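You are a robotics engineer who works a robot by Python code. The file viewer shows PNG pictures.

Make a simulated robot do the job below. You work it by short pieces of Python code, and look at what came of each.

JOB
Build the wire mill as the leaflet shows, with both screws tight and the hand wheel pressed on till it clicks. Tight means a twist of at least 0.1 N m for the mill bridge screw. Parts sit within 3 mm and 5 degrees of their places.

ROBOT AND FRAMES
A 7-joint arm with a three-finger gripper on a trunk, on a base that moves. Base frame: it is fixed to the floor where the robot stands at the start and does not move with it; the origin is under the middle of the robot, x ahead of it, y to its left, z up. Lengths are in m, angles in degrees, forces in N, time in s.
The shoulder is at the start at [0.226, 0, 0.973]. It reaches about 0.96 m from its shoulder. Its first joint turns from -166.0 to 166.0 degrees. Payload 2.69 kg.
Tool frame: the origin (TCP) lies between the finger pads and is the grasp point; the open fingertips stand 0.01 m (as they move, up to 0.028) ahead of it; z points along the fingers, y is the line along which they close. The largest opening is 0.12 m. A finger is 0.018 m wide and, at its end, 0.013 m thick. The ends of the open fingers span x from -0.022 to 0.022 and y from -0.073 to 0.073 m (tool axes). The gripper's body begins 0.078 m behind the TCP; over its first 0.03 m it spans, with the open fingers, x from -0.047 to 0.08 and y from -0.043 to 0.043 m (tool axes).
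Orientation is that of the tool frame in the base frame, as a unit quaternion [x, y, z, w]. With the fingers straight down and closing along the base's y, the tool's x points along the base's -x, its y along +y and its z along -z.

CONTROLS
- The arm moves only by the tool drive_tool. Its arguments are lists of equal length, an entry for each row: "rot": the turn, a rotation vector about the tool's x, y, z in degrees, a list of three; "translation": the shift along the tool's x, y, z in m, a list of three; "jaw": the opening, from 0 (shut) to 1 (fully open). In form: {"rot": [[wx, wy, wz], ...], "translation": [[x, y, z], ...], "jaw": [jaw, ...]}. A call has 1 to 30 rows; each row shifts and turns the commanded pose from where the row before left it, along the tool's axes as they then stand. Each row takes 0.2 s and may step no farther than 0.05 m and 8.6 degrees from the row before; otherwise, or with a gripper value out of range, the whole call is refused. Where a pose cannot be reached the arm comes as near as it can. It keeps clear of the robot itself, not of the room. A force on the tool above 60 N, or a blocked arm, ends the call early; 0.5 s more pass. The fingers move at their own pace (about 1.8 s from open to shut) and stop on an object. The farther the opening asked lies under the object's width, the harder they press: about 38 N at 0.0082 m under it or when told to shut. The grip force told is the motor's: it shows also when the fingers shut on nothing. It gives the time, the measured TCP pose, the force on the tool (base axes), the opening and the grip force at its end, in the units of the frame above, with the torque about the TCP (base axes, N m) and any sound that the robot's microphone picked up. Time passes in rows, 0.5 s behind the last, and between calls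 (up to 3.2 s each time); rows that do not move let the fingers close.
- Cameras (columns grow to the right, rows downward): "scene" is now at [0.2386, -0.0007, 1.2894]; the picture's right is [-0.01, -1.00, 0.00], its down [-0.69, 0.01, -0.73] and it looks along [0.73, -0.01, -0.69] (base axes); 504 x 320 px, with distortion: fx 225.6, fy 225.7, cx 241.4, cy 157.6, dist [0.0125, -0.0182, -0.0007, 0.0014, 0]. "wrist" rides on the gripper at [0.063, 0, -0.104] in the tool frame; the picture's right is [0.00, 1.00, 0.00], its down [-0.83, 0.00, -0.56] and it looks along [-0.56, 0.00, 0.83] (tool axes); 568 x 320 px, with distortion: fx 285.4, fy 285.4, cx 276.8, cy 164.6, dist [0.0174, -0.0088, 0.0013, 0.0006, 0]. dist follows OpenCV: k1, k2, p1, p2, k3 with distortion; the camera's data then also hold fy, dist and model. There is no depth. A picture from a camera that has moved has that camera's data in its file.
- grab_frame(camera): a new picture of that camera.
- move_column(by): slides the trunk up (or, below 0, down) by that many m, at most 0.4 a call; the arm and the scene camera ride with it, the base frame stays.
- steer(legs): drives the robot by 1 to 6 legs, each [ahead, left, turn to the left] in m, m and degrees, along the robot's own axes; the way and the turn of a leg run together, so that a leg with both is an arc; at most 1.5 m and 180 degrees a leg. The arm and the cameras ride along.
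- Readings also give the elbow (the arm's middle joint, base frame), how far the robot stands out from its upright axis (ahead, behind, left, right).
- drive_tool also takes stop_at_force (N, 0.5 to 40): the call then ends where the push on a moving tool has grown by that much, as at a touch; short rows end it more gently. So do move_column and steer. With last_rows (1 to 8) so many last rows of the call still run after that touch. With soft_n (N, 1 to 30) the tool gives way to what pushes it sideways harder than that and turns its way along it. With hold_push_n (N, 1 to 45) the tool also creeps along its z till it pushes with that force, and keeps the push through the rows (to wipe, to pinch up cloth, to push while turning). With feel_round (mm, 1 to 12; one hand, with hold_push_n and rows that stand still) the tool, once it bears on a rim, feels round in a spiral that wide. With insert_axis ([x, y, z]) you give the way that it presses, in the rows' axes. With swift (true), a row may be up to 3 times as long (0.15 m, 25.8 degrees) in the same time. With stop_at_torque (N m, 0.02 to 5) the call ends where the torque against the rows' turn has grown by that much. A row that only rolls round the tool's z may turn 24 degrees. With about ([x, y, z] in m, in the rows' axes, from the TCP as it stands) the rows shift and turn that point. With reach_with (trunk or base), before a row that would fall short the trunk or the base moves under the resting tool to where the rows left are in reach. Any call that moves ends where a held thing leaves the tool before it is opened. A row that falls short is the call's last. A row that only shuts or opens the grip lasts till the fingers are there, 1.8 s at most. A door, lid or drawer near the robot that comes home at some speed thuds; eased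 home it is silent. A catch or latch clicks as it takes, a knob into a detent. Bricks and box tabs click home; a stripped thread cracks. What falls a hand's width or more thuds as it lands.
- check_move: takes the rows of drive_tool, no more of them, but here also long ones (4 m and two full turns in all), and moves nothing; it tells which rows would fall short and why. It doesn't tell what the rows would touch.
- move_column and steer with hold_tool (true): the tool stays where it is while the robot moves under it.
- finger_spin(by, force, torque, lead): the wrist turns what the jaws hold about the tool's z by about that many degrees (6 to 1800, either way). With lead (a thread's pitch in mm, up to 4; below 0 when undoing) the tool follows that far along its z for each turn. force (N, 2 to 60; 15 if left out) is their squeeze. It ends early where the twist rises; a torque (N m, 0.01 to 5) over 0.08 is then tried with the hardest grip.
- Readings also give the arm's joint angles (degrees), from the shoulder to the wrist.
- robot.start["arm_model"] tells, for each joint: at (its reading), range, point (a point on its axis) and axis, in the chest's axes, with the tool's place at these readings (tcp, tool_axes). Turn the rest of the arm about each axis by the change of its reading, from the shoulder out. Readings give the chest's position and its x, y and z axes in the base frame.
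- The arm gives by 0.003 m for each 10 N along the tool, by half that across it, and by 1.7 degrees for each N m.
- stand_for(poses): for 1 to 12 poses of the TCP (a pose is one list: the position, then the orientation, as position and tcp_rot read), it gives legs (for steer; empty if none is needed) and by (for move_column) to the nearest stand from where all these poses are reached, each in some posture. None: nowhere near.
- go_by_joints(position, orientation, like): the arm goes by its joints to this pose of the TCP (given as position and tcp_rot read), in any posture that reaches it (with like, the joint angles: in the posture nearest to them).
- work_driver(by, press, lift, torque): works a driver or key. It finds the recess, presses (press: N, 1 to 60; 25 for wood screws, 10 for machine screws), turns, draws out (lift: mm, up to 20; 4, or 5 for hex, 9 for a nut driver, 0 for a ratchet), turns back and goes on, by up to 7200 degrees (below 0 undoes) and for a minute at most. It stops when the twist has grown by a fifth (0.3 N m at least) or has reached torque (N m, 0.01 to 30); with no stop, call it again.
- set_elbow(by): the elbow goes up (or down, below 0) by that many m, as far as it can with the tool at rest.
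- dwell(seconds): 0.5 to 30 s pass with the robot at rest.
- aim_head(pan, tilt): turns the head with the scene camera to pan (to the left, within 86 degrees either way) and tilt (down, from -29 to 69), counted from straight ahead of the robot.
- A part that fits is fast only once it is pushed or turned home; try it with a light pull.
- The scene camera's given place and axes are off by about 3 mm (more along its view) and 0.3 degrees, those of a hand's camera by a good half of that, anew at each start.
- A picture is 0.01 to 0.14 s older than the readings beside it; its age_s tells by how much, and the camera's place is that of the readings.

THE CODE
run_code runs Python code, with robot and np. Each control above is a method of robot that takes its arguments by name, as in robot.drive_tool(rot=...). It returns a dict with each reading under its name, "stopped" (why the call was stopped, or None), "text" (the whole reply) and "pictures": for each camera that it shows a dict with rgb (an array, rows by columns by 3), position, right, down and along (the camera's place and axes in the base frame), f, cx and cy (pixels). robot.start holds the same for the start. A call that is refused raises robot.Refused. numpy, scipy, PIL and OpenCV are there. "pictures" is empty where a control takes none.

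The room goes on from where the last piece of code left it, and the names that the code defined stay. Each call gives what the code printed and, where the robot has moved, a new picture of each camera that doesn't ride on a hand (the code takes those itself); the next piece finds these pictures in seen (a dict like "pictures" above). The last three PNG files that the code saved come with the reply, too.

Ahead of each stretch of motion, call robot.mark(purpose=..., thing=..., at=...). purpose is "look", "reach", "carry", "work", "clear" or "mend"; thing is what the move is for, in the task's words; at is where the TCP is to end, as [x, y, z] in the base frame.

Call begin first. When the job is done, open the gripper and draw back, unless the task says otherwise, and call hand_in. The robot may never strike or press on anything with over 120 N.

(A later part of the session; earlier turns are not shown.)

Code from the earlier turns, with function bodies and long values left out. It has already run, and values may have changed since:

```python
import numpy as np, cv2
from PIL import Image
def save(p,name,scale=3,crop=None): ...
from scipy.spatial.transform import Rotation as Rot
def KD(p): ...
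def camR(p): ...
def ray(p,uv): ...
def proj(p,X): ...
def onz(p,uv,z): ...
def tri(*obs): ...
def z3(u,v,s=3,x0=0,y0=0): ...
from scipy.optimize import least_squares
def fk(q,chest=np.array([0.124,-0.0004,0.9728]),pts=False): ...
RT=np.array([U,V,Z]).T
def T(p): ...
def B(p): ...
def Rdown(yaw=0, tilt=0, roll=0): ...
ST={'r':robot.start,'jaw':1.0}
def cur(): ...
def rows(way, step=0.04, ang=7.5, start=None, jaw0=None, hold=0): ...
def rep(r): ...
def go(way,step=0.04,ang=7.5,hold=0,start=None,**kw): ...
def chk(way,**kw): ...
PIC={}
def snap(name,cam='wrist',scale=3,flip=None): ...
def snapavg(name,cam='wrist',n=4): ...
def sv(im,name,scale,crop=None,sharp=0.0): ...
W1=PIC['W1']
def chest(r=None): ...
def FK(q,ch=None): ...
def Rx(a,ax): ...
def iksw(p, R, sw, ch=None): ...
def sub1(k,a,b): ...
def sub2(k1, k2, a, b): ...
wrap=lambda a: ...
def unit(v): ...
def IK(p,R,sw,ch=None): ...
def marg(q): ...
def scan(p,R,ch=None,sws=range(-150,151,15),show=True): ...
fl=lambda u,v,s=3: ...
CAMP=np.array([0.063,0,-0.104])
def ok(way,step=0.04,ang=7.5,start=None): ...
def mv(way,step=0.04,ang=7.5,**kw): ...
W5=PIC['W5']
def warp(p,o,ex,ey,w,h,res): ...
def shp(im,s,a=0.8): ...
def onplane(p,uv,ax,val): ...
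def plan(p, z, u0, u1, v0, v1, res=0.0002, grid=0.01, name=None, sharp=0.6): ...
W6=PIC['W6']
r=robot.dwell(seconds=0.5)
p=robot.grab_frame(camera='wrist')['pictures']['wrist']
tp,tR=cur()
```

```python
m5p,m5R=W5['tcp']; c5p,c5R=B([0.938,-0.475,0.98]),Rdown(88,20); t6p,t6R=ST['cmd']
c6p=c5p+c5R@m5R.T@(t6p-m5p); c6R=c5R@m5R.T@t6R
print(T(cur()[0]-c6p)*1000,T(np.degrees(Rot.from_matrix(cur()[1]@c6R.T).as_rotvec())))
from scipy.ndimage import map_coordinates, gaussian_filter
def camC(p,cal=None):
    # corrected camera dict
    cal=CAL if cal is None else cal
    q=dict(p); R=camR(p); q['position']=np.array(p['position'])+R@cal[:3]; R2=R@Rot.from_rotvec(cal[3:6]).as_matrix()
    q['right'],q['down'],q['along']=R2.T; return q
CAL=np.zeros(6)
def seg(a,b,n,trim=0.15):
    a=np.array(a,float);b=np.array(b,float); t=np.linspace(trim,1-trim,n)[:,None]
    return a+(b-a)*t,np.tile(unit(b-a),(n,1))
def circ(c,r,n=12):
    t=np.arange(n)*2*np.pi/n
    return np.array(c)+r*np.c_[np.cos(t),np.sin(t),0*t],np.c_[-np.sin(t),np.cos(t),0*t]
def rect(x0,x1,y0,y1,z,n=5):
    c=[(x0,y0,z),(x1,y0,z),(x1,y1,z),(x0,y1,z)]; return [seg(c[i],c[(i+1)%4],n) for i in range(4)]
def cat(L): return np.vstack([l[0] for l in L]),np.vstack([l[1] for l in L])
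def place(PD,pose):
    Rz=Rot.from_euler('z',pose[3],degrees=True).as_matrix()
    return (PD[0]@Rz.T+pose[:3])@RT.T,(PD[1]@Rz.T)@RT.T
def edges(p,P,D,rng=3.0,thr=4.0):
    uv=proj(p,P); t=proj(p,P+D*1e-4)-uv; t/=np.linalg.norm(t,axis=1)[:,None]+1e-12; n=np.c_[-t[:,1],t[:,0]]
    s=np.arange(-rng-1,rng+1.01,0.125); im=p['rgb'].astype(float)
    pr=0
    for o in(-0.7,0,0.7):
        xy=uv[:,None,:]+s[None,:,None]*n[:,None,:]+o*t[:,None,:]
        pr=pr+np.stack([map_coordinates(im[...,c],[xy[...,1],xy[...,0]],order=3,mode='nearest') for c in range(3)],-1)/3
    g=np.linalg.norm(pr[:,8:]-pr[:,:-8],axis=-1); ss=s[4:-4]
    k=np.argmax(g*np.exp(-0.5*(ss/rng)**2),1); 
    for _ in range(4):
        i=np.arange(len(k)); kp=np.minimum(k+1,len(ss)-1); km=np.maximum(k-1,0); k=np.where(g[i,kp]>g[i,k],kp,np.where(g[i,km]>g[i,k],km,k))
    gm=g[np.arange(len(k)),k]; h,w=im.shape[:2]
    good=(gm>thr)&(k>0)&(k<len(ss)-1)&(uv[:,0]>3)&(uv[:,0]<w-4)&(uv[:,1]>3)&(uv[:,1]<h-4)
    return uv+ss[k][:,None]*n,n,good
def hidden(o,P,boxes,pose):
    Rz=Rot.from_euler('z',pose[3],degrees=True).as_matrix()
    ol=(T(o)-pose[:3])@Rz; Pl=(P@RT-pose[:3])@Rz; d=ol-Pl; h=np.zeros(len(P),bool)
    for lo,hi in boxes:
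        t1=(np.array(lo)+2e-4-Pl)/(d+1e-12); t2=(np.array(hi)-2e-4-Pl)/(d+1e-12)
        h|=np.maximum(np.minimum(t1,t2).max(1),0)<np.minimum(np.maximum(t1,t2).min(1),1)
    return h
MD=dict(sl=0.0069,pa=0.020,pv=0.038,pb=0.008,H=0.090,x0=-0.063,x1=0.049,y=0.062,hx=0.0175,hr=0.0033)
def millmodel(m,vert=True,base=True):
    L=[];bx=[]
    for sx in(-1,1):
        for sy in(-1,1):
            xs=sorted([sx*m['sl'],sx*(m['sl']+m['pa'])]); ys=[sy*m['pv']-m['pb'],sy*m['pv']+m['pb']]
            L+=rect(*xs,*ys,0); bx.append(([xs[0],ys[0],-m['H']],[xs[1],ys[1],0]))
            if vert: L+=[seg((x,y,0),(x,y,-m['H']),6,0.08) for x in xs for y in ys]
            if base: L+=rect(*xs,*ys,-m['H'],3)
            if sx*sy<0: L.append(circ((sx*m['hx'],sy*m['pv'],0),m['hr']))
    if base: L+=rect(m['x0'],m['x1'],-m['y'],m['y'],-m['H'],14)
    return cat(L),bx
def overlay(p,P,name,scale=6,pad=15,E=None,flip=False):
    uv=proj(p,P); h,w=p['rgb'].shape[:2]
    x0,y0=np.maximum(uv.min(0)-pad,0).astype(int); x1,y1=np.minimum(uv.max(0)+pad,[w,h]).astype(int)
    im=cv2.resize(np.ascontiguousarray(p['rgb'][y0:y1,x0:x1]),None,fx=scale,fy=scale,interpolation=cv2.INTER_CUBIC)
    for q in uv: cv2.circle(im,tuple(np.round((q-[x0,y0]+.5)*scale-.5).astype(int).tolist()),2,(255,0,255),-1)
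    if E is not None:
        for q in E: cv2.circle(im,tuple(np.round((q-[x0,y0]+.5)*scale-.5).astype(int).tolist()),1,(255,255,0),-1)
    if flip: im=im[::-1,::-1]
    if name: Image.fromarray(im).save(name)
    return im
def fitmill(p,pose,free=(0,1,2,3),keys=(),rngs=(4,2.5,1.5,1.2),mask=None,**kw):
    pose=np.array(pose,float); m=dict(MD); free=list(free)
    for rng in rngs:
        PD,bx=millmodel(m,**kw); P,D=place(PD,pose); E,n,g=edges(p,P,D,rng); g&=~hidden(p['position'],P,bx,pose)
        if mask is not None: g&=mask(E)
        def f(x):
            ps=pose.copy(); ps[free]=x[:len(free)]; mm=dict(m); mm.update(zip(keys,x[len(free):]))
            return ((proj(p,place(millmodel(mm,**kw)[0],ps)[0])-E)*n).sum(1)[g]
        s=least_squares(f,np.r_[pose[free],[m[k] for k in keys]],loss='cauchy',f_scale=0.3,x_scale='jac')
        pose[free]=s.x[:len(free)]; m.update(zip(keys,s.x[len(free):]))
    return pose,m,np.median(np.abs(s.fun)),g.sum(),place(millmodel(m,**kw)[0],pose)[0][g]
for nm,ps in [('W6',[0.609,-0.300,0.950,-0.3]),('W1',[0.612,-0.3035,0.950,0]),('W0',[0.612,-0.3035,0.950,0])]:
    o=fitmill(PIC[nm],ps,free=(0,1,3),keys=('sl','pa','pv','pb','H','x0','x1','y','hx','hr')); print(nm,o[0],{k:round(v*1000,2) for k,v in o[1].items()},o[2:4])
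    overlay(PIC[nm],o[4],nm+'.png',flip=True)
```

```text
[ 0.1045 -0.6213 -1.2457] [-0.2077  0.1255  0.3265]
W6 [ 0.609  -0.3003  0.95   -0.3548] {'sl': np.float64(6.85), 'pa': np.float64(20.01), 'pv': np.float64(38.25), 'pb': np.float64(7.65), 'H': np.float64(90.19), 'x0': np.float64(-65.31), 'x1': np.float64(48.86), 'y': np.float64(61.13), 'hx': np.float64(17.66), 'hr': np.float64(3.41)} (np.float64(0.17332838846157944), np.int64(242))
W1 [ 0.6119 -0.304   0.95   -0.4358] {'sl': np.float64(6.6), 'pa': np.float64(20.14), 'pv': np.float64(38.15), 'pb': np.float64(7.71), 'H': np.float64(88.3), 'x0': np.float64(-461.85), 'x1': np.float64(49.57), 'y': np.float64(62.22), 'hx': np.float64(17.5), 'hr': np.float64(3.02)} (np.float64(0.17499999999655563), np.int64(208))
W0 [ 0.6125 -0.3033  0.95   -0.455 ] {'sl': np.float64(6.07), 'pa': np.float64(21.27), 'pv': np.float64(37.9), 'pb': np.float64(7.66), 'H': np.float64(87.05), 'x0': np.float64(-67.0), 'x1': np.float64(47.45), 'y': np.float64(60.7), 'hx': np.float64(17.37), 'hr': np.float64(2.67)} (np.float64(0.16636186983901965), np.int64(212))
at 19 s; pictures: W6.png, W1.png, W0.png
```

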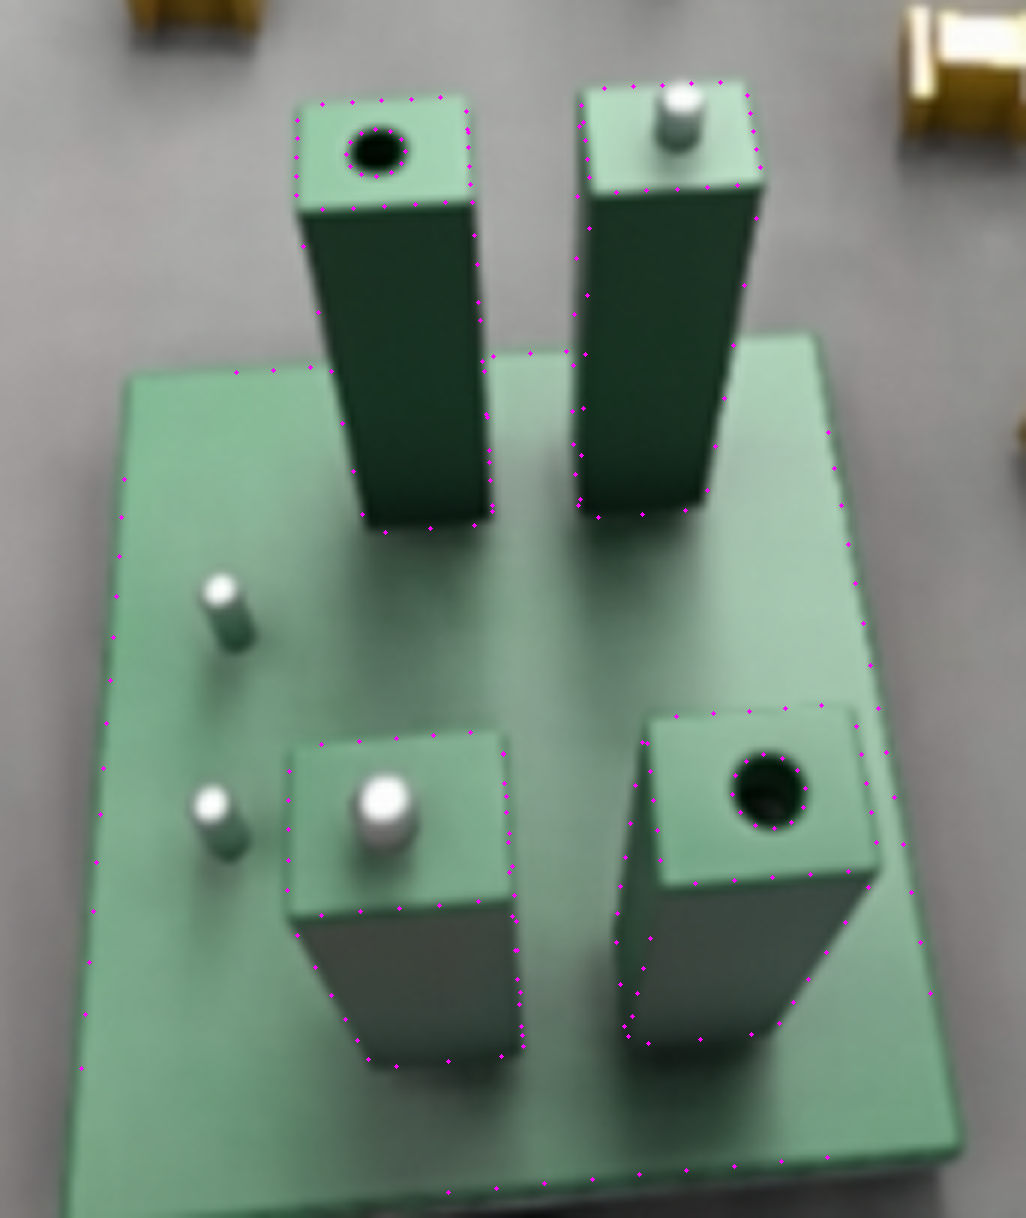

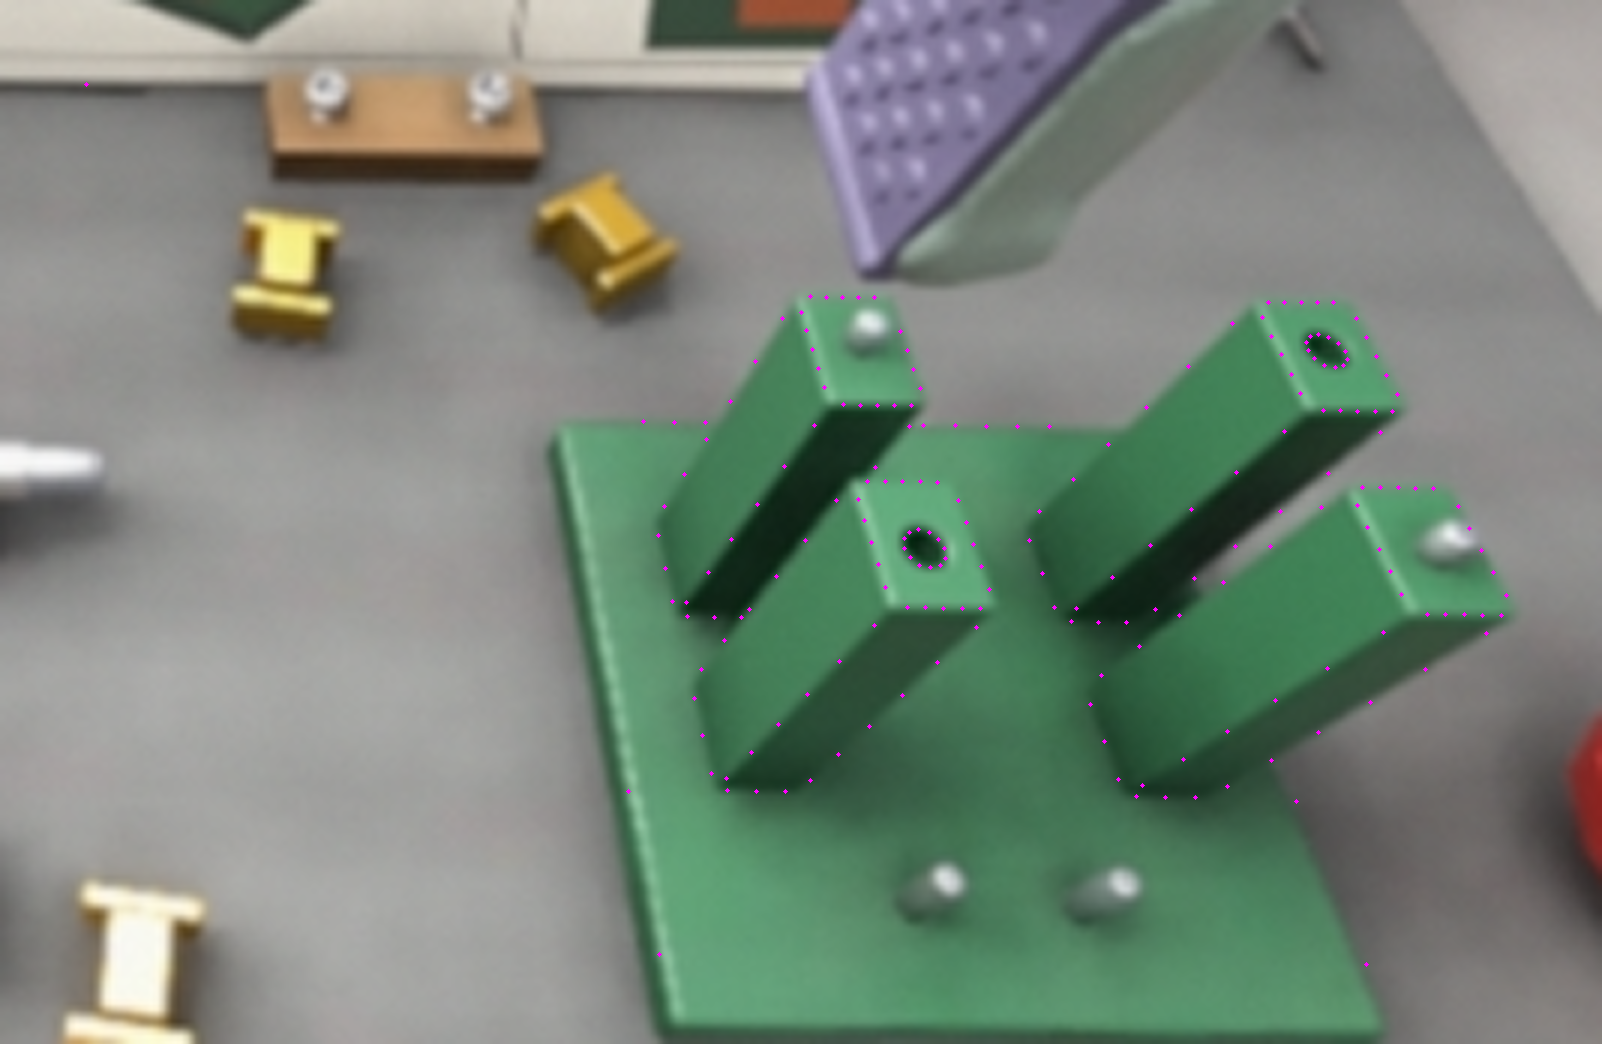

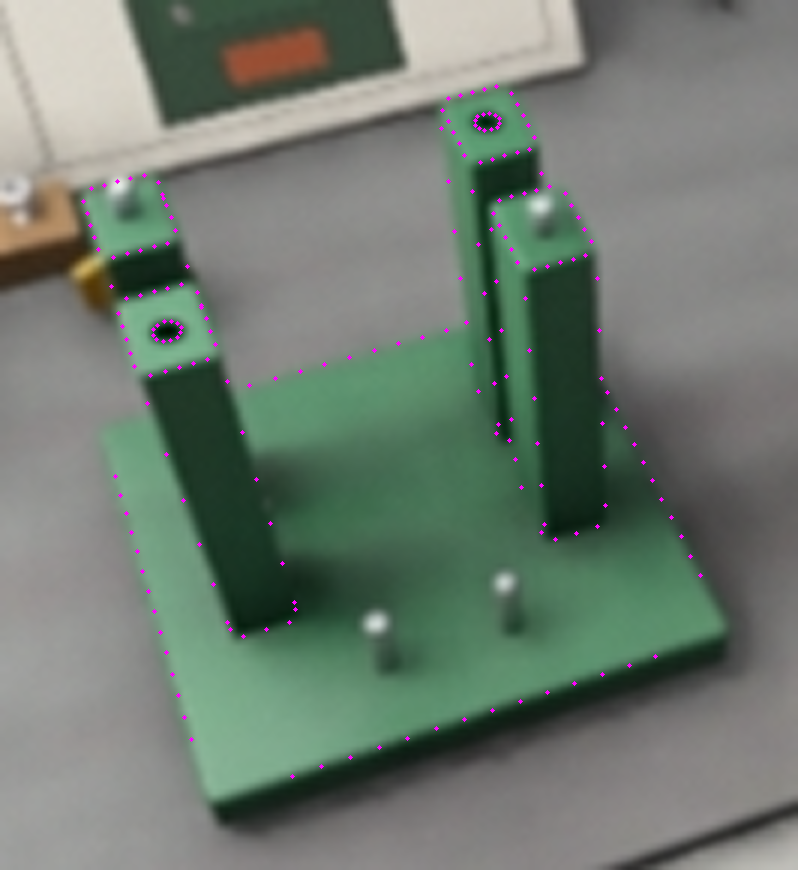

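```python
ST['cmd']=(c6p,c6R)
def cmd(): return ST['cmd']
def go(way,step=0.04,ang=7.5,hold=0,**kw):
    a,(p,R,j)=rows(way,step,ang,hold=hold,start=cmd())
    r=robot.drive_tool(**a,**kw); ST['r']=r; ST['jaw']=j; ST['cmd']=(p,R)
    rep(r); pc,Rc=cur(); print('   err mm(T)',np.round(T(pc-p)*1000,1),'deg(T)',np.round(T(np.degrees(Rot.from_matrix(Rc@R.T).as_rotvec())),2),'rows',len(a['jaw']))
    if r['stopped'] or 'out of reach' in r['text'] or 'hold_push_n' in kw or 'soft_n' in kw: ST['cmd']=(pc,Rc); print('   (cmd reset to measured)')
    return r
def mv(way,step=0.04,ang=7.5,**kw):
    if not ok(way,step,ang,cmd()): raise RuntimeError('short')
    return go(way,step,ang,**kw)
def edges(p,P,D,rng=3.0,thr=4.0):
    uv=proj(p,P); t=proj(p,P+D*1e-4)-uv; t/=np.linalg.norm(t,axis=1)[:,None]+1e-12; n=np.c_[-t[:,1],t[:,0]]
    s=np.arange(-rng-1,rng+1.01,0.125); im=255*(p['rgb']/255.)**2.2
    pr=0
    for o in(-0.7,0,0.7):
        xy=uv[:,None,:]+s[None,:,None]*n[:,None,:]+o*t[:,None,:]
        pr=pr+np.stack([map_coordinates(im[...,c],[xy[...,1],xy[...,0]],order=3,mode='nearest') for c in range(3)],-1)/3
    g=np.linalg.norm(pr[:,8:]-pr[:,:-8],axis=-1); ss=s[4:-4]
    k=np.argmax(g*np.exp(-0.5*(ss/rng)**2),1); i=np.arange(len(k))
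    for _ in range(4):
        kp=np.minimum(k+1,len(ss)-1); km=np.maximum(k-1,0); k=np.where(g[i,kp]>g[i,k],kp,np.where(g[i,km]>g[i,k],km,k))
    gm=g[i,k]; h,w=im.shape[:2]
    good=(gm>thr*0.5)&(k>0)&(k<len(ss)-1)&(uv[:,0]>3)&(uv[:,0]<w-4)&(uv[:,1]>3)&(uv[:,1]<h-4)
    return uv+ss[k][:,None]*n,n,good
print(T(onz(W6,fl(680,319),0.869)),T(onz(W1,z3(794,35),0.869)))
mv([(B([0.572,-0.19,0.995]),Rdown(83),0.6),(B([0.554,-0.151,0.925]),Rdown(83),0.38)])
p=snapavg('W7'); sv(p['rgb'][::-1,::-1],'a.png',3)
plan(p,0.868,0.52,0.59,-0.19,-0.10,res=0.0001,name='b.png')
```

```text
[ 0.5532 -0.1482  0.869 ] [ 0.5528 -0.1488  0.869 ]
t 20.6 stopped: None | T [ 0.5526 -0.1519  0.9256] | F(T) [0.4 1.2 0.8] tq [ 0.02 -0.02 -0.01] | w 0.0452 gf 0.0 | q [-103.1, 99.6, 70.9, 133.6, 69.5, 96.4, 63.3]
   > joints allow a turn about the tool's z of: [110.0, -70.0]
   err mm(T) [-1.4 -0.9  0.6] deg(T) [-0.45 -0.13  0.07] rows 7
at 21 s; pictures: scene, a.png, b.png
```

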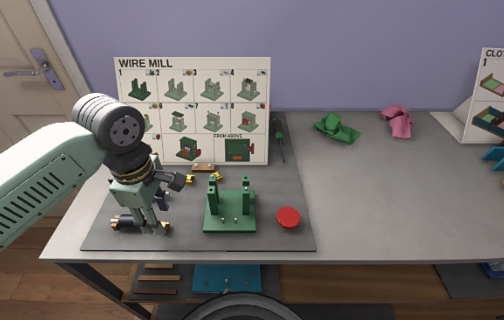

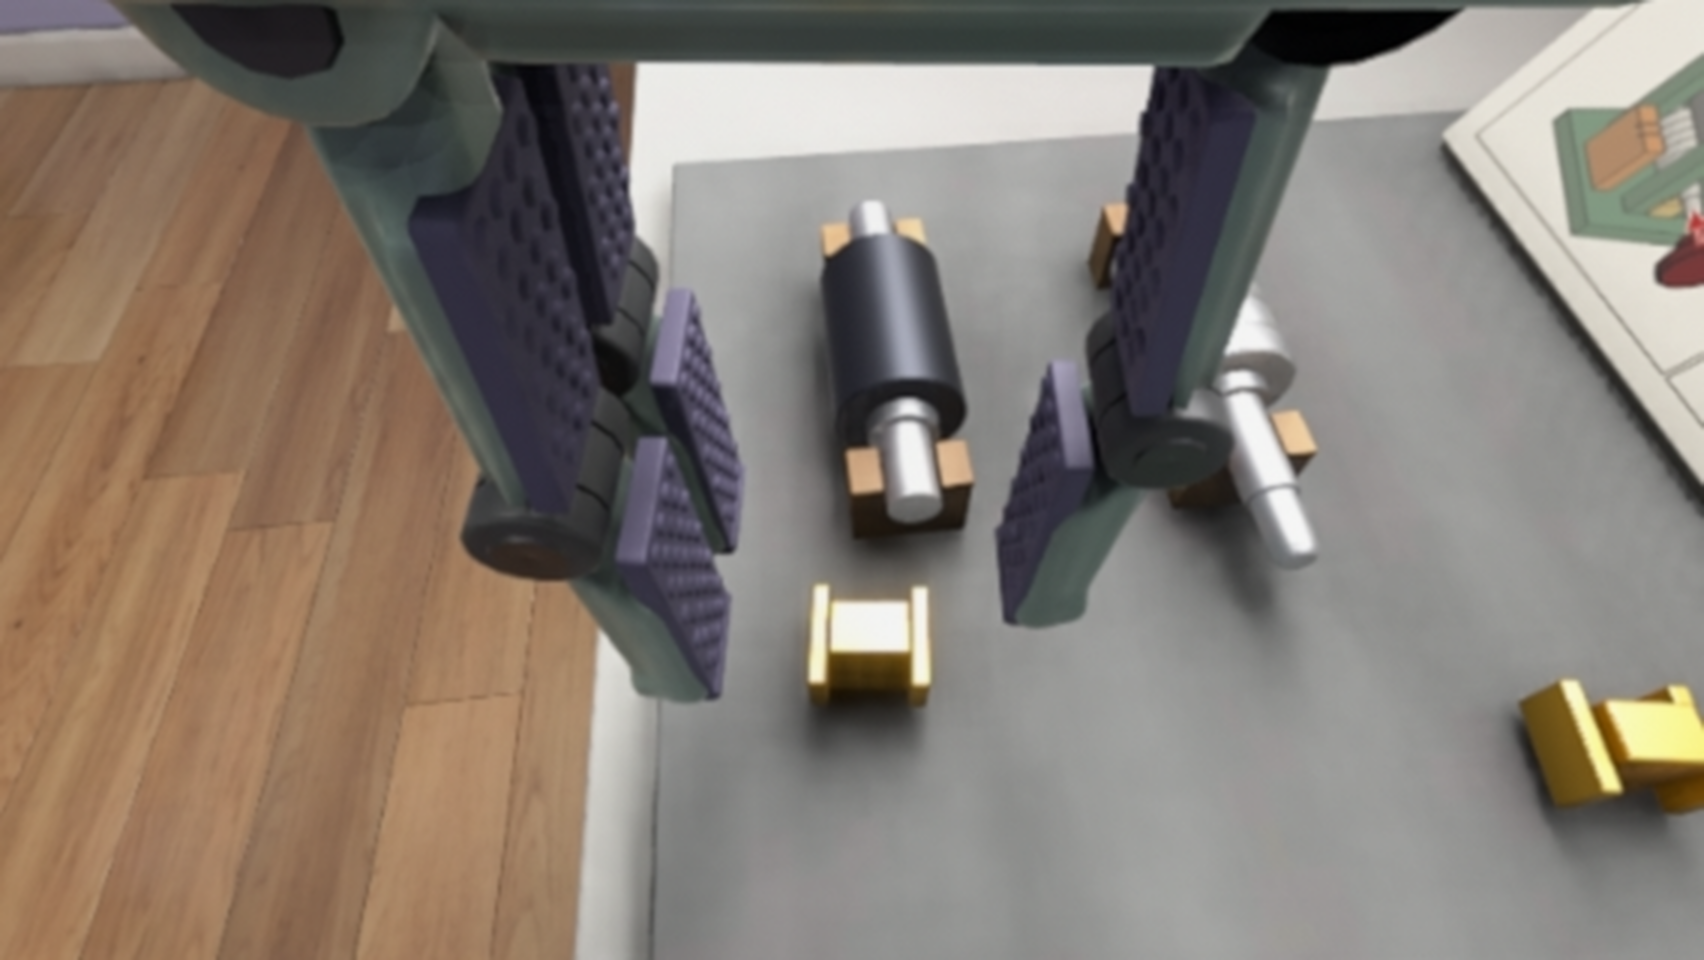

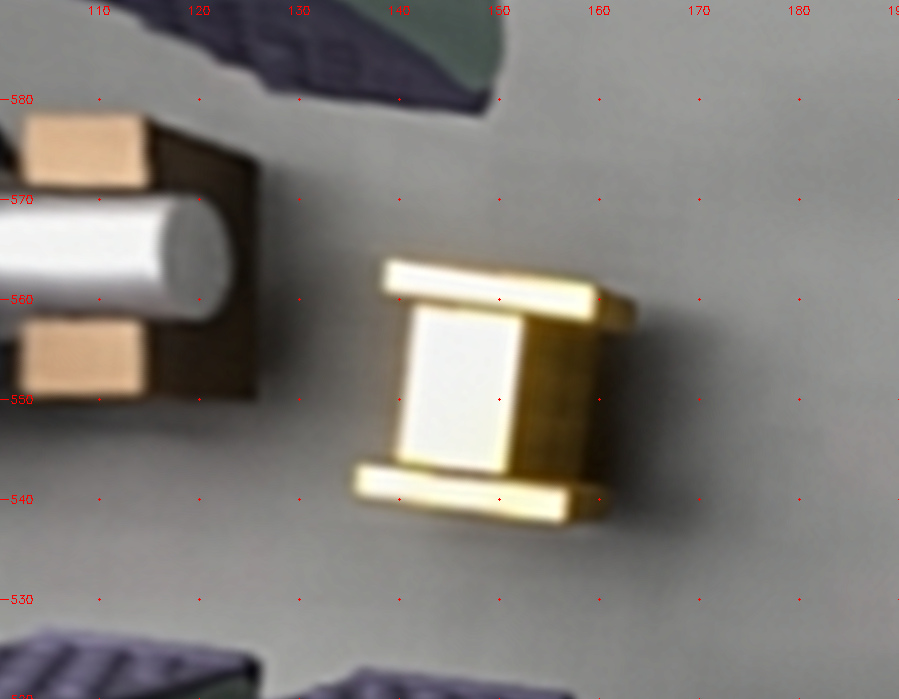

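```python
W7=PIC['W7']
RC=np.array([[0,1,0],[-0.8306,0,-0.5568],[-0.5568,0,0.8306]]).T
print(Rot.from_matrix(RC).as_rotvec(degrees=True))
RC=Rot.from_rotvec([-26.47,-26.42,86.87],degrees=True).as_matrix(); print(RC.T)
def toolcam(p):
    q=dict(p); q['position']=CAMP.copy(); q['right'],q['down'],q['along']=RC.T; return q
def camtcp(p):
    R=camR(p)@RC.T; return np.array(p['position'])-R@CAMP,R
tc=toolcam(W7)
def tl(p,uv,ax,val):
    o,d=ray(toolcam(p),uv); return o+d*(val-o[ax])/d[ax]
for uv in [(743,468),(735,549),(730,595),(722,695),(996,538),(1003,620)]:
    print(uv,tl(W7,fl(*uv),2,0.026)*1000,tl(W7,fl(*uv),2,0.02)*1000)
print('camtcp',T(camtcp(W7)[0]),T(W7['tcp'][0]))
for n,a,b in [('core top',(870,627),(680,319)),('cradle top L',(864,470),(689,248)),('cradle top R',(955,461),(741,247)),('cradle foot',(853,538),(685,293)),('mat corner',(673,164),(609,95))]:
    X,e=tri((W7,fl(*a)),(W6,fl(*b)));print(n,T(X),e)
print(tri((W7,fl(870,627)),(W1,z3(794,35)))[0]@RT)
sv(W7['rgb'][::-1,::-1],'a.png',10,(225,140,355,245),0.6)
```

```text
[-26.5047 -26.5047  87.1379]
[[ 0.0048  1.      0.0009]
 [-0.8311  0.0044 -0.556 ]
 [-0.556   0.0019  0.8312]]
(743, 468) [-23.0063  23.6999  26.    ] [-19.0368  22.6061  20.    ]
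(735, 549) [-6.3684 23.6011 26.    ] [-3.1668 22.5118 20.    ]
(730, 595) [ 2.2291 23.6219 26.    ] [ 5.0339 22.5317 20.    ]
(722, 695) [19.0983 23.212  26.    ] [21.1245 22.1407 20.    ]
(996, 538) [ -8.7408 -21.2615  26.    ] [ -5.4296 -20.2802  20.    ]
(1003, 620) [  6.4504 -21.2444  26.    ] [  9.0604 -20.2639  20.    ]
camtcp [ 0.5508 -0.1523  0.9274] [ 0.5526 -0.1519  0.9256]
core top [ 0.5519 -0.1448  0.8651] [[-0.8, 0.6], [0.5, -0.3]]
cradle top L [ 0.5547 -0.1073  0.867 ] [[-0.6, 0.5], [0.3, -0.3]]
cradle top R [ 0.576  -0.1065  0.8656] [[-0.3, 0.3], [0.2, -0.2]]
cradle foot [ 0.5508 -0.1159  0.8506] [[-0.3, 0.2], [0.2, -0.1]]
mat corner [0.5044 0.0443 0.8392] [[-0.1, 0.2], [0.1, -0.1]]
[ 0.5513 -0.1487  0.8742]
at 21 s; pictures: a.png
```

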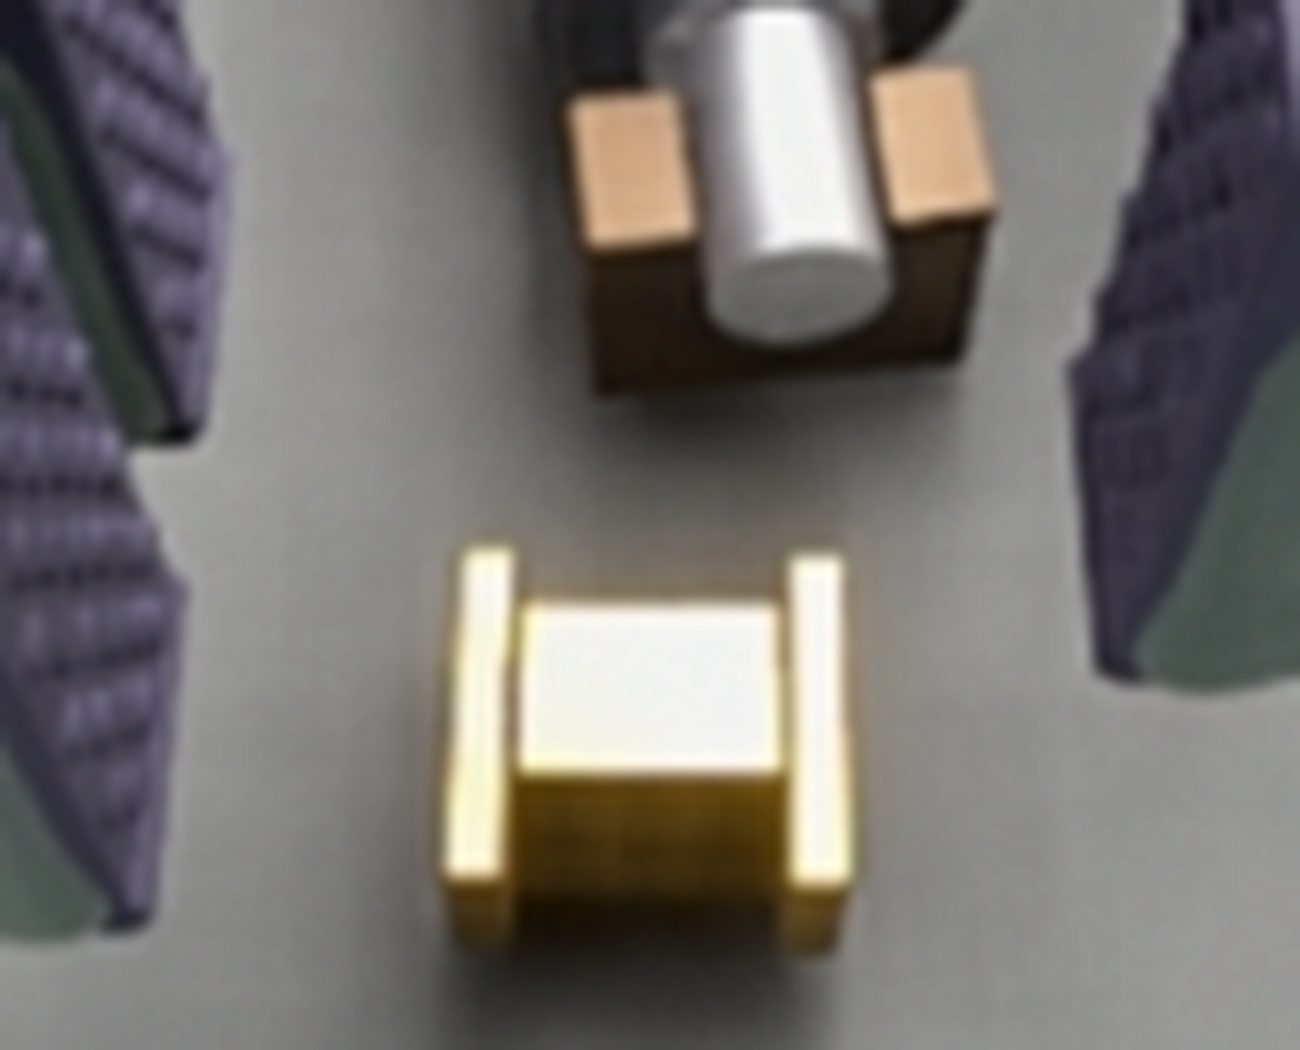

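```python
J=lambda w:float(np.clip(w/0.12,0,1))
mv([(B([0.555,-0.148,0.90]),Rdown(82.5),J(0.038),0.025),(B([0.555,-0.148,0.8805]),None,J(0.036),0.01)])
p=snapavg('W8'); sv(p['rgb'][::-1,::-1],'a.png',6,(200,100,380,260),0.5)
go([(None,None,J(0.017))],hold=1)
p=snapavg('W9'); sv(p['rgb'][::-1,::-1],'b.png',6,(200,100,380,260),0.5)
```

```text
t 22.5 stopped: None | T [ 0.5528 -0.1493  0.8795] | F(T) [-0.8 -0.2  0.1] tq [-0.02 -0.05  0.01] | w 0.0356 gf 0.0 | q [-103.1, 96.7, 77.7, 135.7, 76.5, 93.5, 63.5]
   > joints allow a turn about the tool's z of: [110.0, -120.0]
   err mm(T) [-2.2 -1.3 -1. ] deg(T) [-0.2  -0.11  0.06] rows 4
t 23.4 stopped: None | T [ 0.5527 -0.1493  0.8795] | F(T) [ 0.2  0.3 -0.3] tq [ 0.01 -0.    0.  ] | w 0.0253 gf 27.4 | q [-103.1, 96.7, 77.7, 135.7, 76.5, 93.5, 63.5]
   > mean force: [-0.04, 0.25, 0.08]
   > joints allow a turn about the tool's z of: [110.0, -120.0]
   err mm(T) [-2.3 -1.3 -1. ] deg(T) [-0.2  -0.11  0.06] rows 2
at 23 s; pictures: scene, a.png, b.png
```

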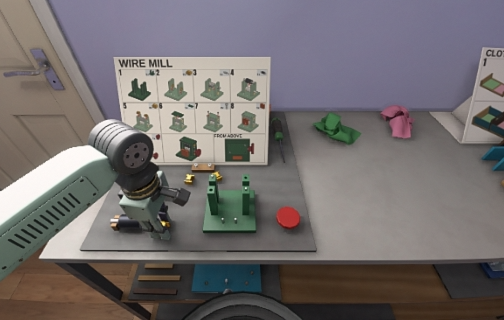

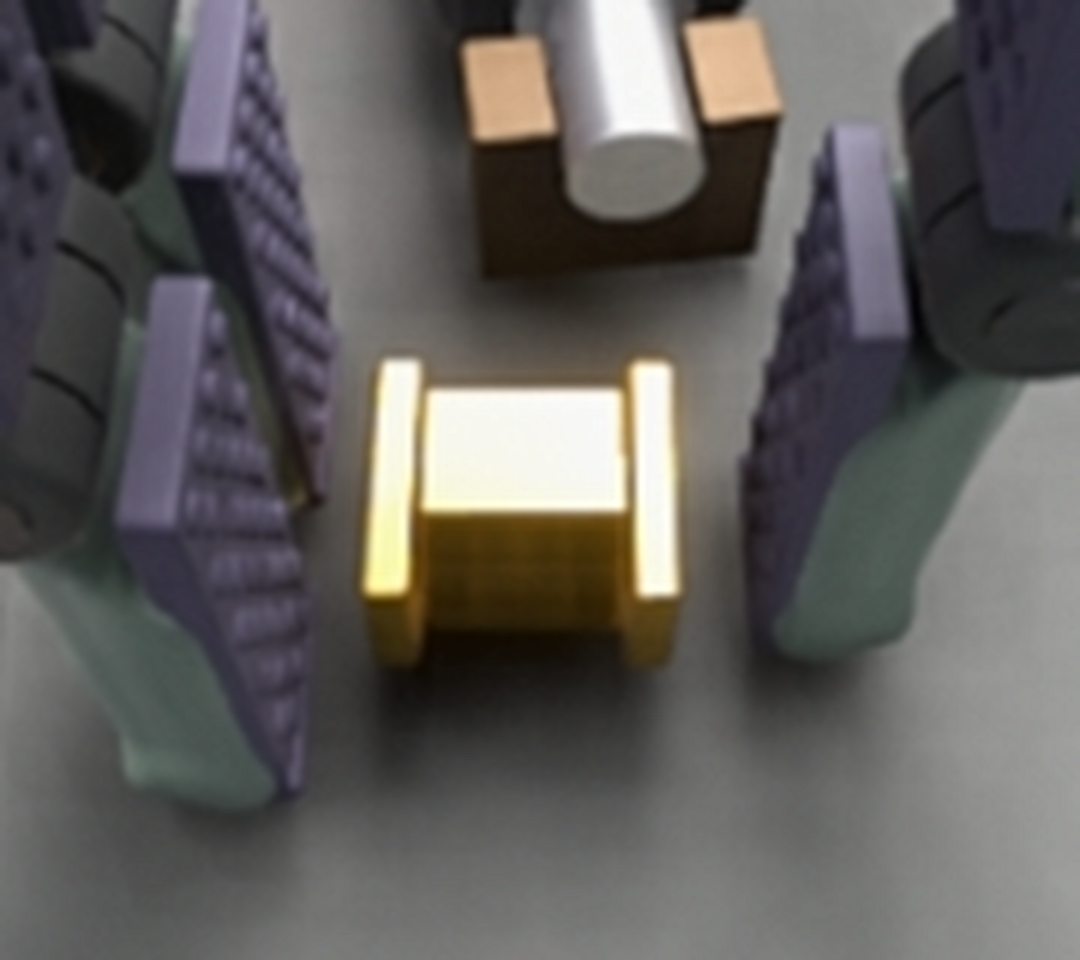

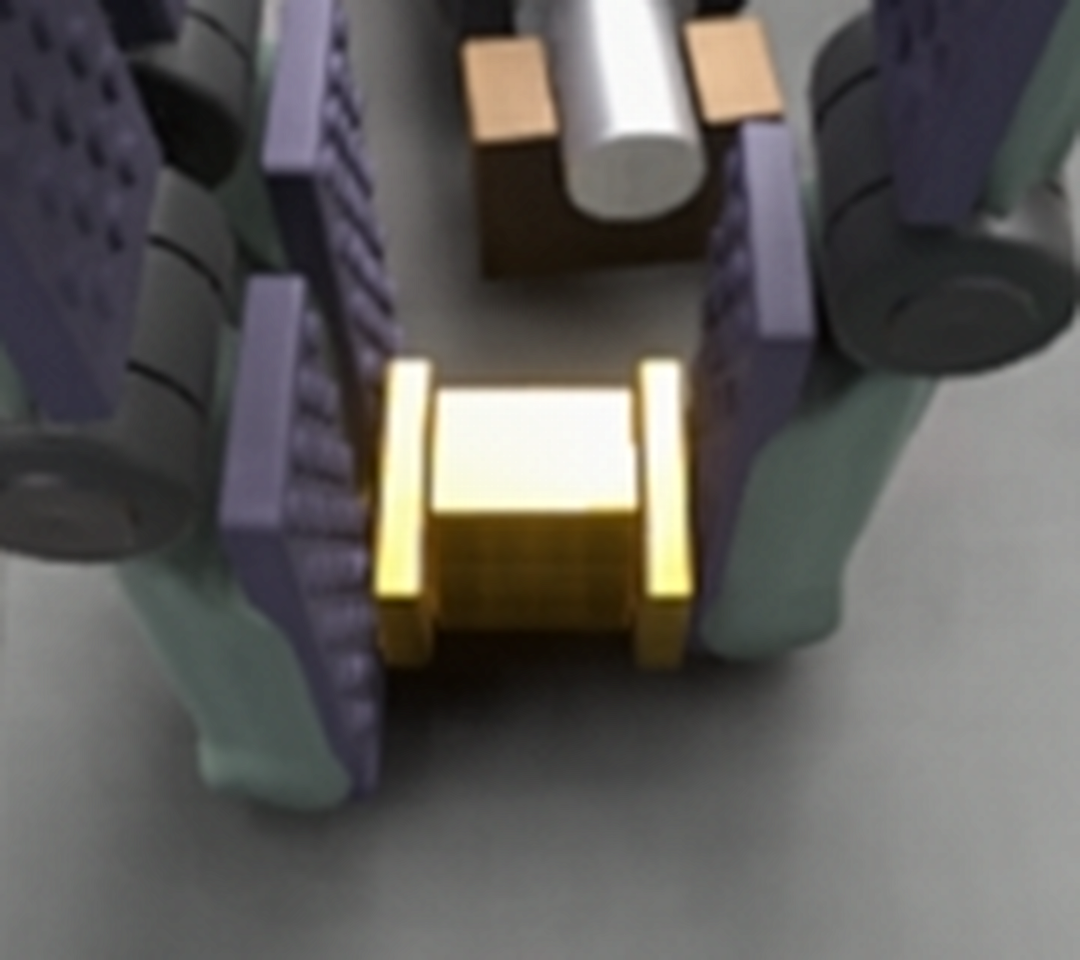

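```python
robot.mark(purpose='carry',thing='first bearing block into the left slot',at=list(B([0.611,-0.264,0.891])))
mv([(B([0.556,-0.150,0.92]),None,None,0.02),(B([0.575,-0.18,0.995]),Rdown(55),None),(B([0.610,-0.263,0.998]),Rdown(-0.4),None)],ang=8)
p=snapavg('W10'); sv(p['rgb'][::-1,::-1],'a.png',4,(120,60,520,320),0.5)
o=fitmill(p,[0.611,-0.303,0.950,-0.4],free=(0,1,2,3),rngs=(6,4,2.5,1.5,1.2)); print(o[0],o[2:4]); overlay(p,o[4],'b.png',4,flip=True)
print('camtcp',T(camtcp(p)[0]),T(p['tcp'][0]))
```

```text
t 26.5 stopped: None | T [ 0.6098 -0.2636  0.9971] | F(T) [-0.1  0.3 -0.7] tq [ 0.02  0.   -0.01] | w 0.0253 gf 27.4 | q [-78.8, 104.0, 62.3, 126.1, 61.7, 102.7, 126.0]
   > joints allow a turn about the tool's z of: [50.0, -40.0]
   err mm(T) [-0.2 -0.6 -0.9] deg(T) [-0.11  0.02  0.25] rows 13
[ 0.6124 -0.304   0.9504 -0.4913] (np.float64(0.324589141126371), np.int64(182))
camtcp [ 0.6085 -0.2645  0.9976] [ 0.6098 -0.2636  0.9971]
at 26 s; pictures: scene, a.png, b.png
```

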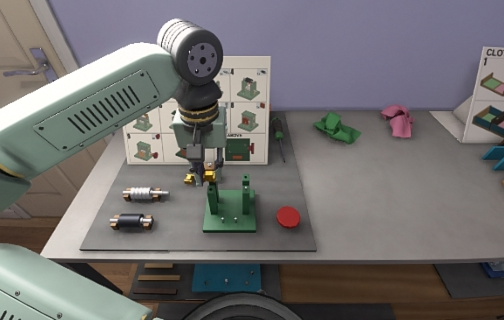

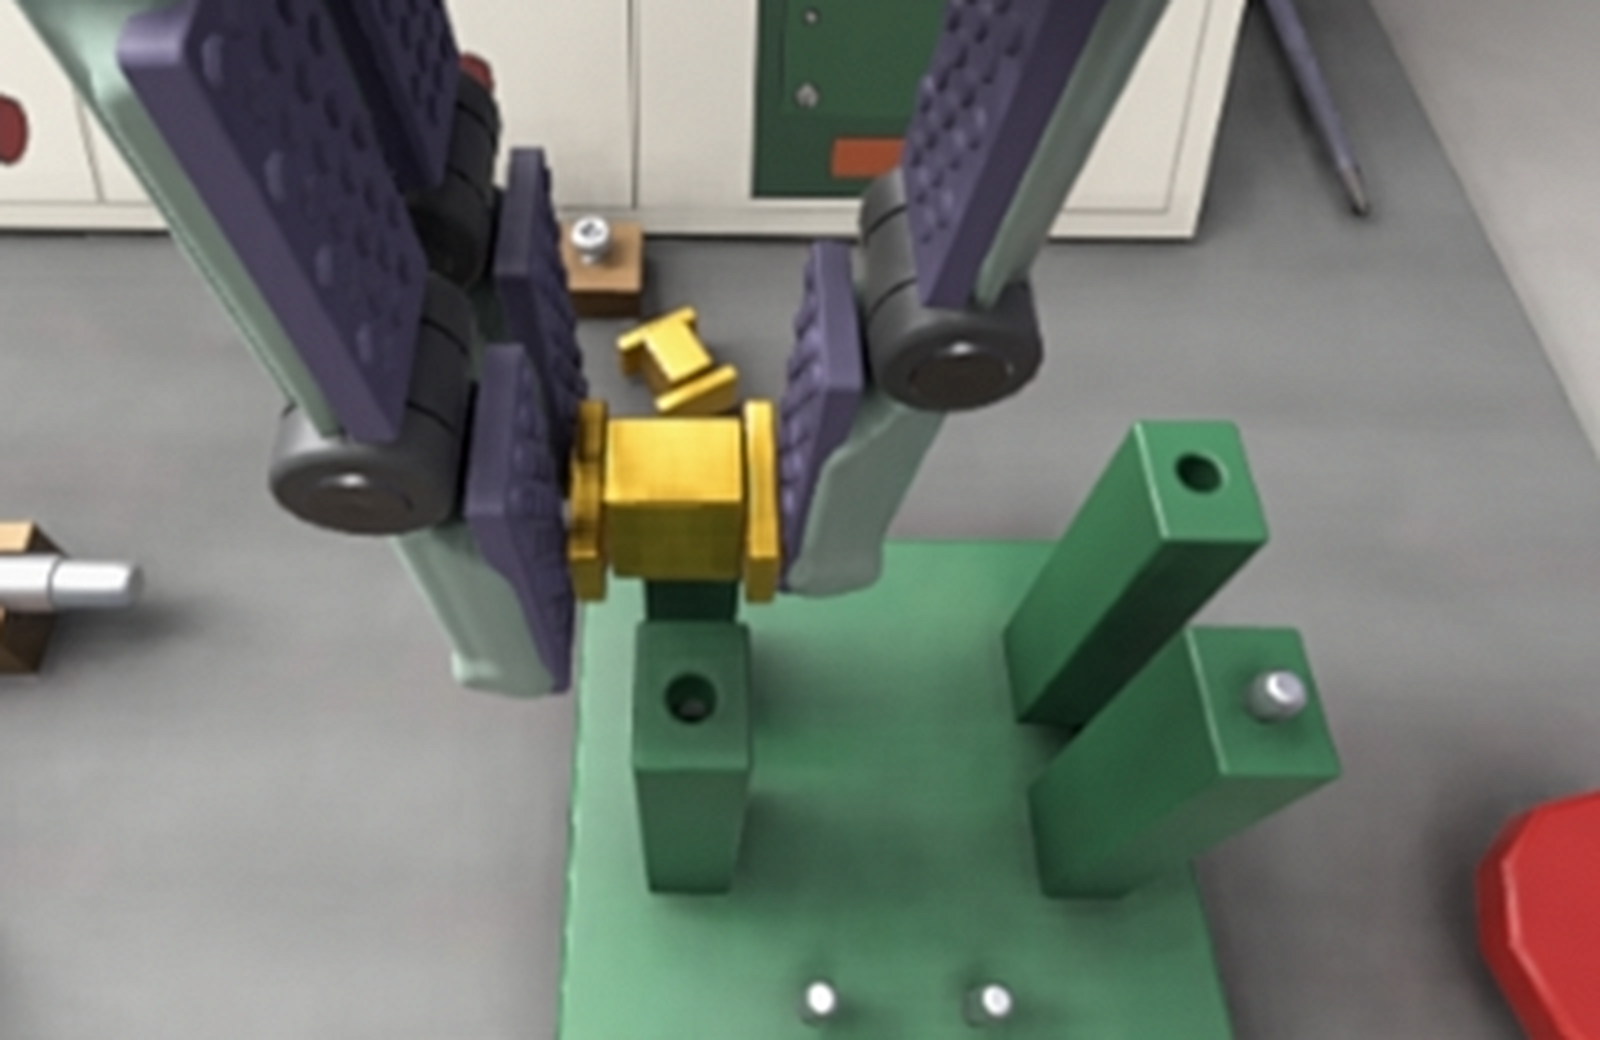

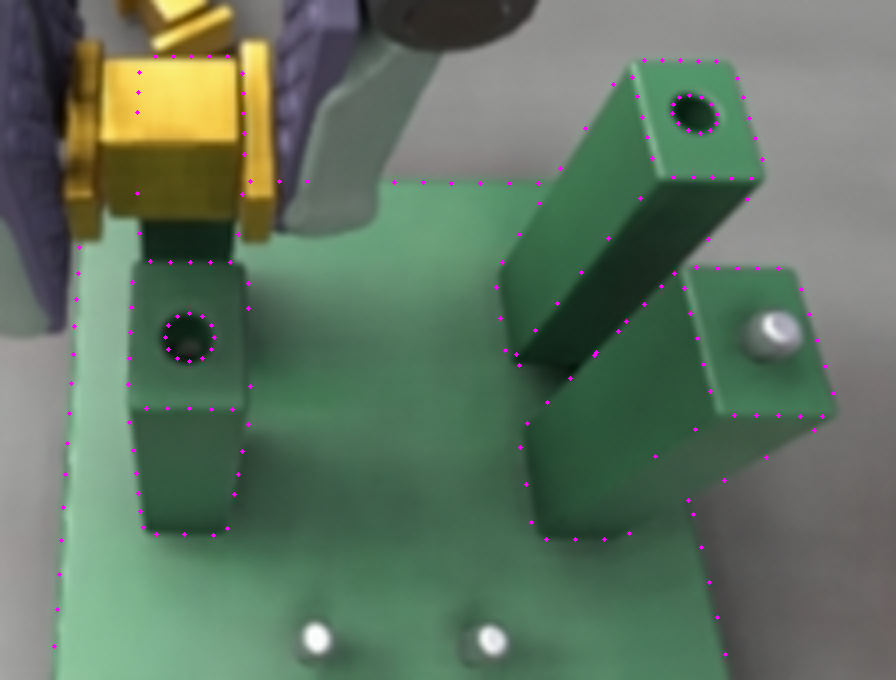

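```python
W8=PIC['W8'];W9=PIC['W9'];W10=PIC['W10']
def fitmulti(model,m0,views,keys,rngs=(3,2,1.5,1.2),show=None):
    # views: list of dict(p,pose,free,share) ; model(m)->(PD,boxes)
    m=dict(m0); poses=[np.array(v['pose'],float) for v in views]
    for rng in rngs:
        PD,bx=model(m); obs=[]
        for v,ps in zip(views,poses):
            P,D=place(PD,ps); E,n,g=edges(v['p'],P,D,rng); g&=~hidden(v['p']['position'],P,bx,ps)
            if v.get('mask') is not None: g&=v['mask'](E)
            obs.append((E,n,g))
        def unpack(x):
            mm=dict(m); mm.update(zip(keys,x)); i=len(keys); out=[]
            for v,ps in zip(views,poses):
                ps=ps.copy(); fr=list(v.get('free',(0,1,2,3))); ps[fr]=x[i:i+len(fr)]; i+=len(fr)
                for k in v.get('share',()): ps[k]=out[0][k]
                out.append(ps)
            return mm,out
        def f(x):
            mm,pp=unpack(x); PD=model(mm)[0]
            return np.concatenate([((proj(v['p'],place(PD,ps)[0])-E)*n).sum(1)[g] for v,ps,(E,n,g) in zip(views,pp,obs)])
        x0=np.concatenate([[m[k] for k in keys]]+[ps[list(v.get('free',(0,1,2,3)))] for v,ps in zip(views,poses)])
        s=least_squares(f,x0,loss='cauchy',f_scale=0.3,x_scale='jac'); m,poses=unpack(s.x)
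    pts=[place(model(m)[0],ps)[0][o[2]] for ps,o in zip(poses,obs)]
    return m,poses,round(float(np.median(np.abs(s.fun))),2),pts
mm_=lambda m:{k:round(float(v)*1000,2) for k,v in m.items()}
def handmask(E):  # outside the closed fingers and what they hold
    return ~((E[:,0]>205)&(E[:,0]<385)&(E[:,1]>108))
o=fitmulti(millmodel,MD,[dict(p=W6,pose=[0.609,-0.3003,0.95,-0.35],free=(0,1,3)),dict(p=W10,pose=[0.6124,-0.304,0.9504,-0.5],mask=handmask),dict(p=W1,pose=[0.6119,-0.304,0.95,-0.4])],('sl','pa','pv','pb','H','x0','x1','y','hx','hr'))
print(mm_(o[0]),o[1],o[2]); MD=o[0]
BD=dict(L=0.0119,ft=0.003,fw=0.0108,fh=0.0135,ch=0.0036,cl=0.008,cw=0.0052)
def blockmodel(m):
    # origin: middle of the flange tops; y along the block's axis
    L=[];bx=[]
    for s in(-1,1):
        ys=sorted([s*m['L'],s*(m['L']-m['ft'])])
        L+=[seg((-m['fw'],y,0),(m['fw'],y,0),7) for y in ys]+[seg((x,ys[0],z),(x,ys[1],z),3,0.35) for x in(-m['fw'],m['fw']) for z in(0,-m['fh'])]
        L+=[seg((x,y,0),(x,y,-m['fh']),2,0.3) for x in(-m['fw'],m['fw']) for y in ys]
        bx.append(([-m['fw'],ys[0],-m['fh']],[m['fw'],ys[1],0]))
    L+=rect(-m['cw'],m['cw'],-m['cl'],m['cl'],m['ch'],6); bx.append(([-m['cw'],-m['cl'],-m['fh']],[m['cw'],m['cl'],m['ch']]))
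    return cat(L),bx
o=fitmulti(blockmodel,BD,[dict(p=W8,pose=[0.551,-0.1465,0.8654,82.4],free=(0,1,3)),dict(p=W7,pose=[0.551,-0.1465,0.8654,82.4])],list(BD))
print(mm_(o[0]),o[1],o[2]); BD=o[0]
for q in (W7,W8,W9): print(T(camtcp(q)[0]),T(q['tcp'][0]))
def inhand(p,x,y,z,yaw=0):
    tp,tR=camtcp(p); X=T(tp+tR@[x,y,z]); a=T(tR[:,1]); return [*X,np.degrees(np.arctan2(-a[0],a[1]))+yaw]
ob=fitmulti(blockmodel,BD,[dict(p=W10,pose=inhand(W10,-0.0034,0.001,0.0159))],()); print('block',ob[1],ob[2])
om=fitmulti(millmodel,MD,[dict(p=W10,pose=[0.6124,-0.304,0.9504,-0.5],mask=handmask)],()); print('mill',om[1],om[2])
overlay(W10,ob[3][0],'a.png',12,flip=True); overlay(W8,o[3][0],'b.png',12,flip=True)
def mp(pose,x,y,z=0): return pose[:3]+Rot.from_euler('z',pose[3],degrees=True).apply([x,y,z])
print('delta',(mp(om[1][0],0,MD['pv'])-ob[1][0][:3])*1000)
```

```text
{'sl': 6.72, 'pa': 20.1, 'pv': 38.25, 'pb': 7.75, 'H': 89.76, 'x0': -65.35, 'x1': 48.54, 'y': 61.13, 'hx': 17.54, 'hr': 3.6} [array([ 0.6092, -0.3002,  0.95  , -0.2864]), array([ 0.6124, -0.3039,  0.9503, -0.3613]), array([ 0.6121, -0.3041,  0.9501, -0.4187])] 0.21
{'L': 11.81, 'ft': 2.91, 'fw': 10.38, 'fh': 14.18, 'ch': 3.78, 'cl': 7.62, 'cw': 5.27} [array([ 0.5512, -0.1463,  0.8654, 82.1051]), array([ 0.5509, -0.1473,  0.8674, 82.1196])] 0.17
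[ 0.5508 -0.1523  0.9274] [ 0.5526 -0.1519  0.9256]
[ 0.5526 -0.1495  0.8806] [ 0.5528 -0.1493  0.8795]
[ 0.5526 -0.1495  0.8806] [ 0.5527 -0.1493  0.8795]
block [array([ 0.6112, -0.2633,  0.9828, -0.2042])] 0.18
mill [array([ 0.6124, -0.3039,  0.9503, -0.3534])] 0.19
delta [  1.3786  -2.3739 -32.4766]
at 26 s; pictures: a.png, b.png
```

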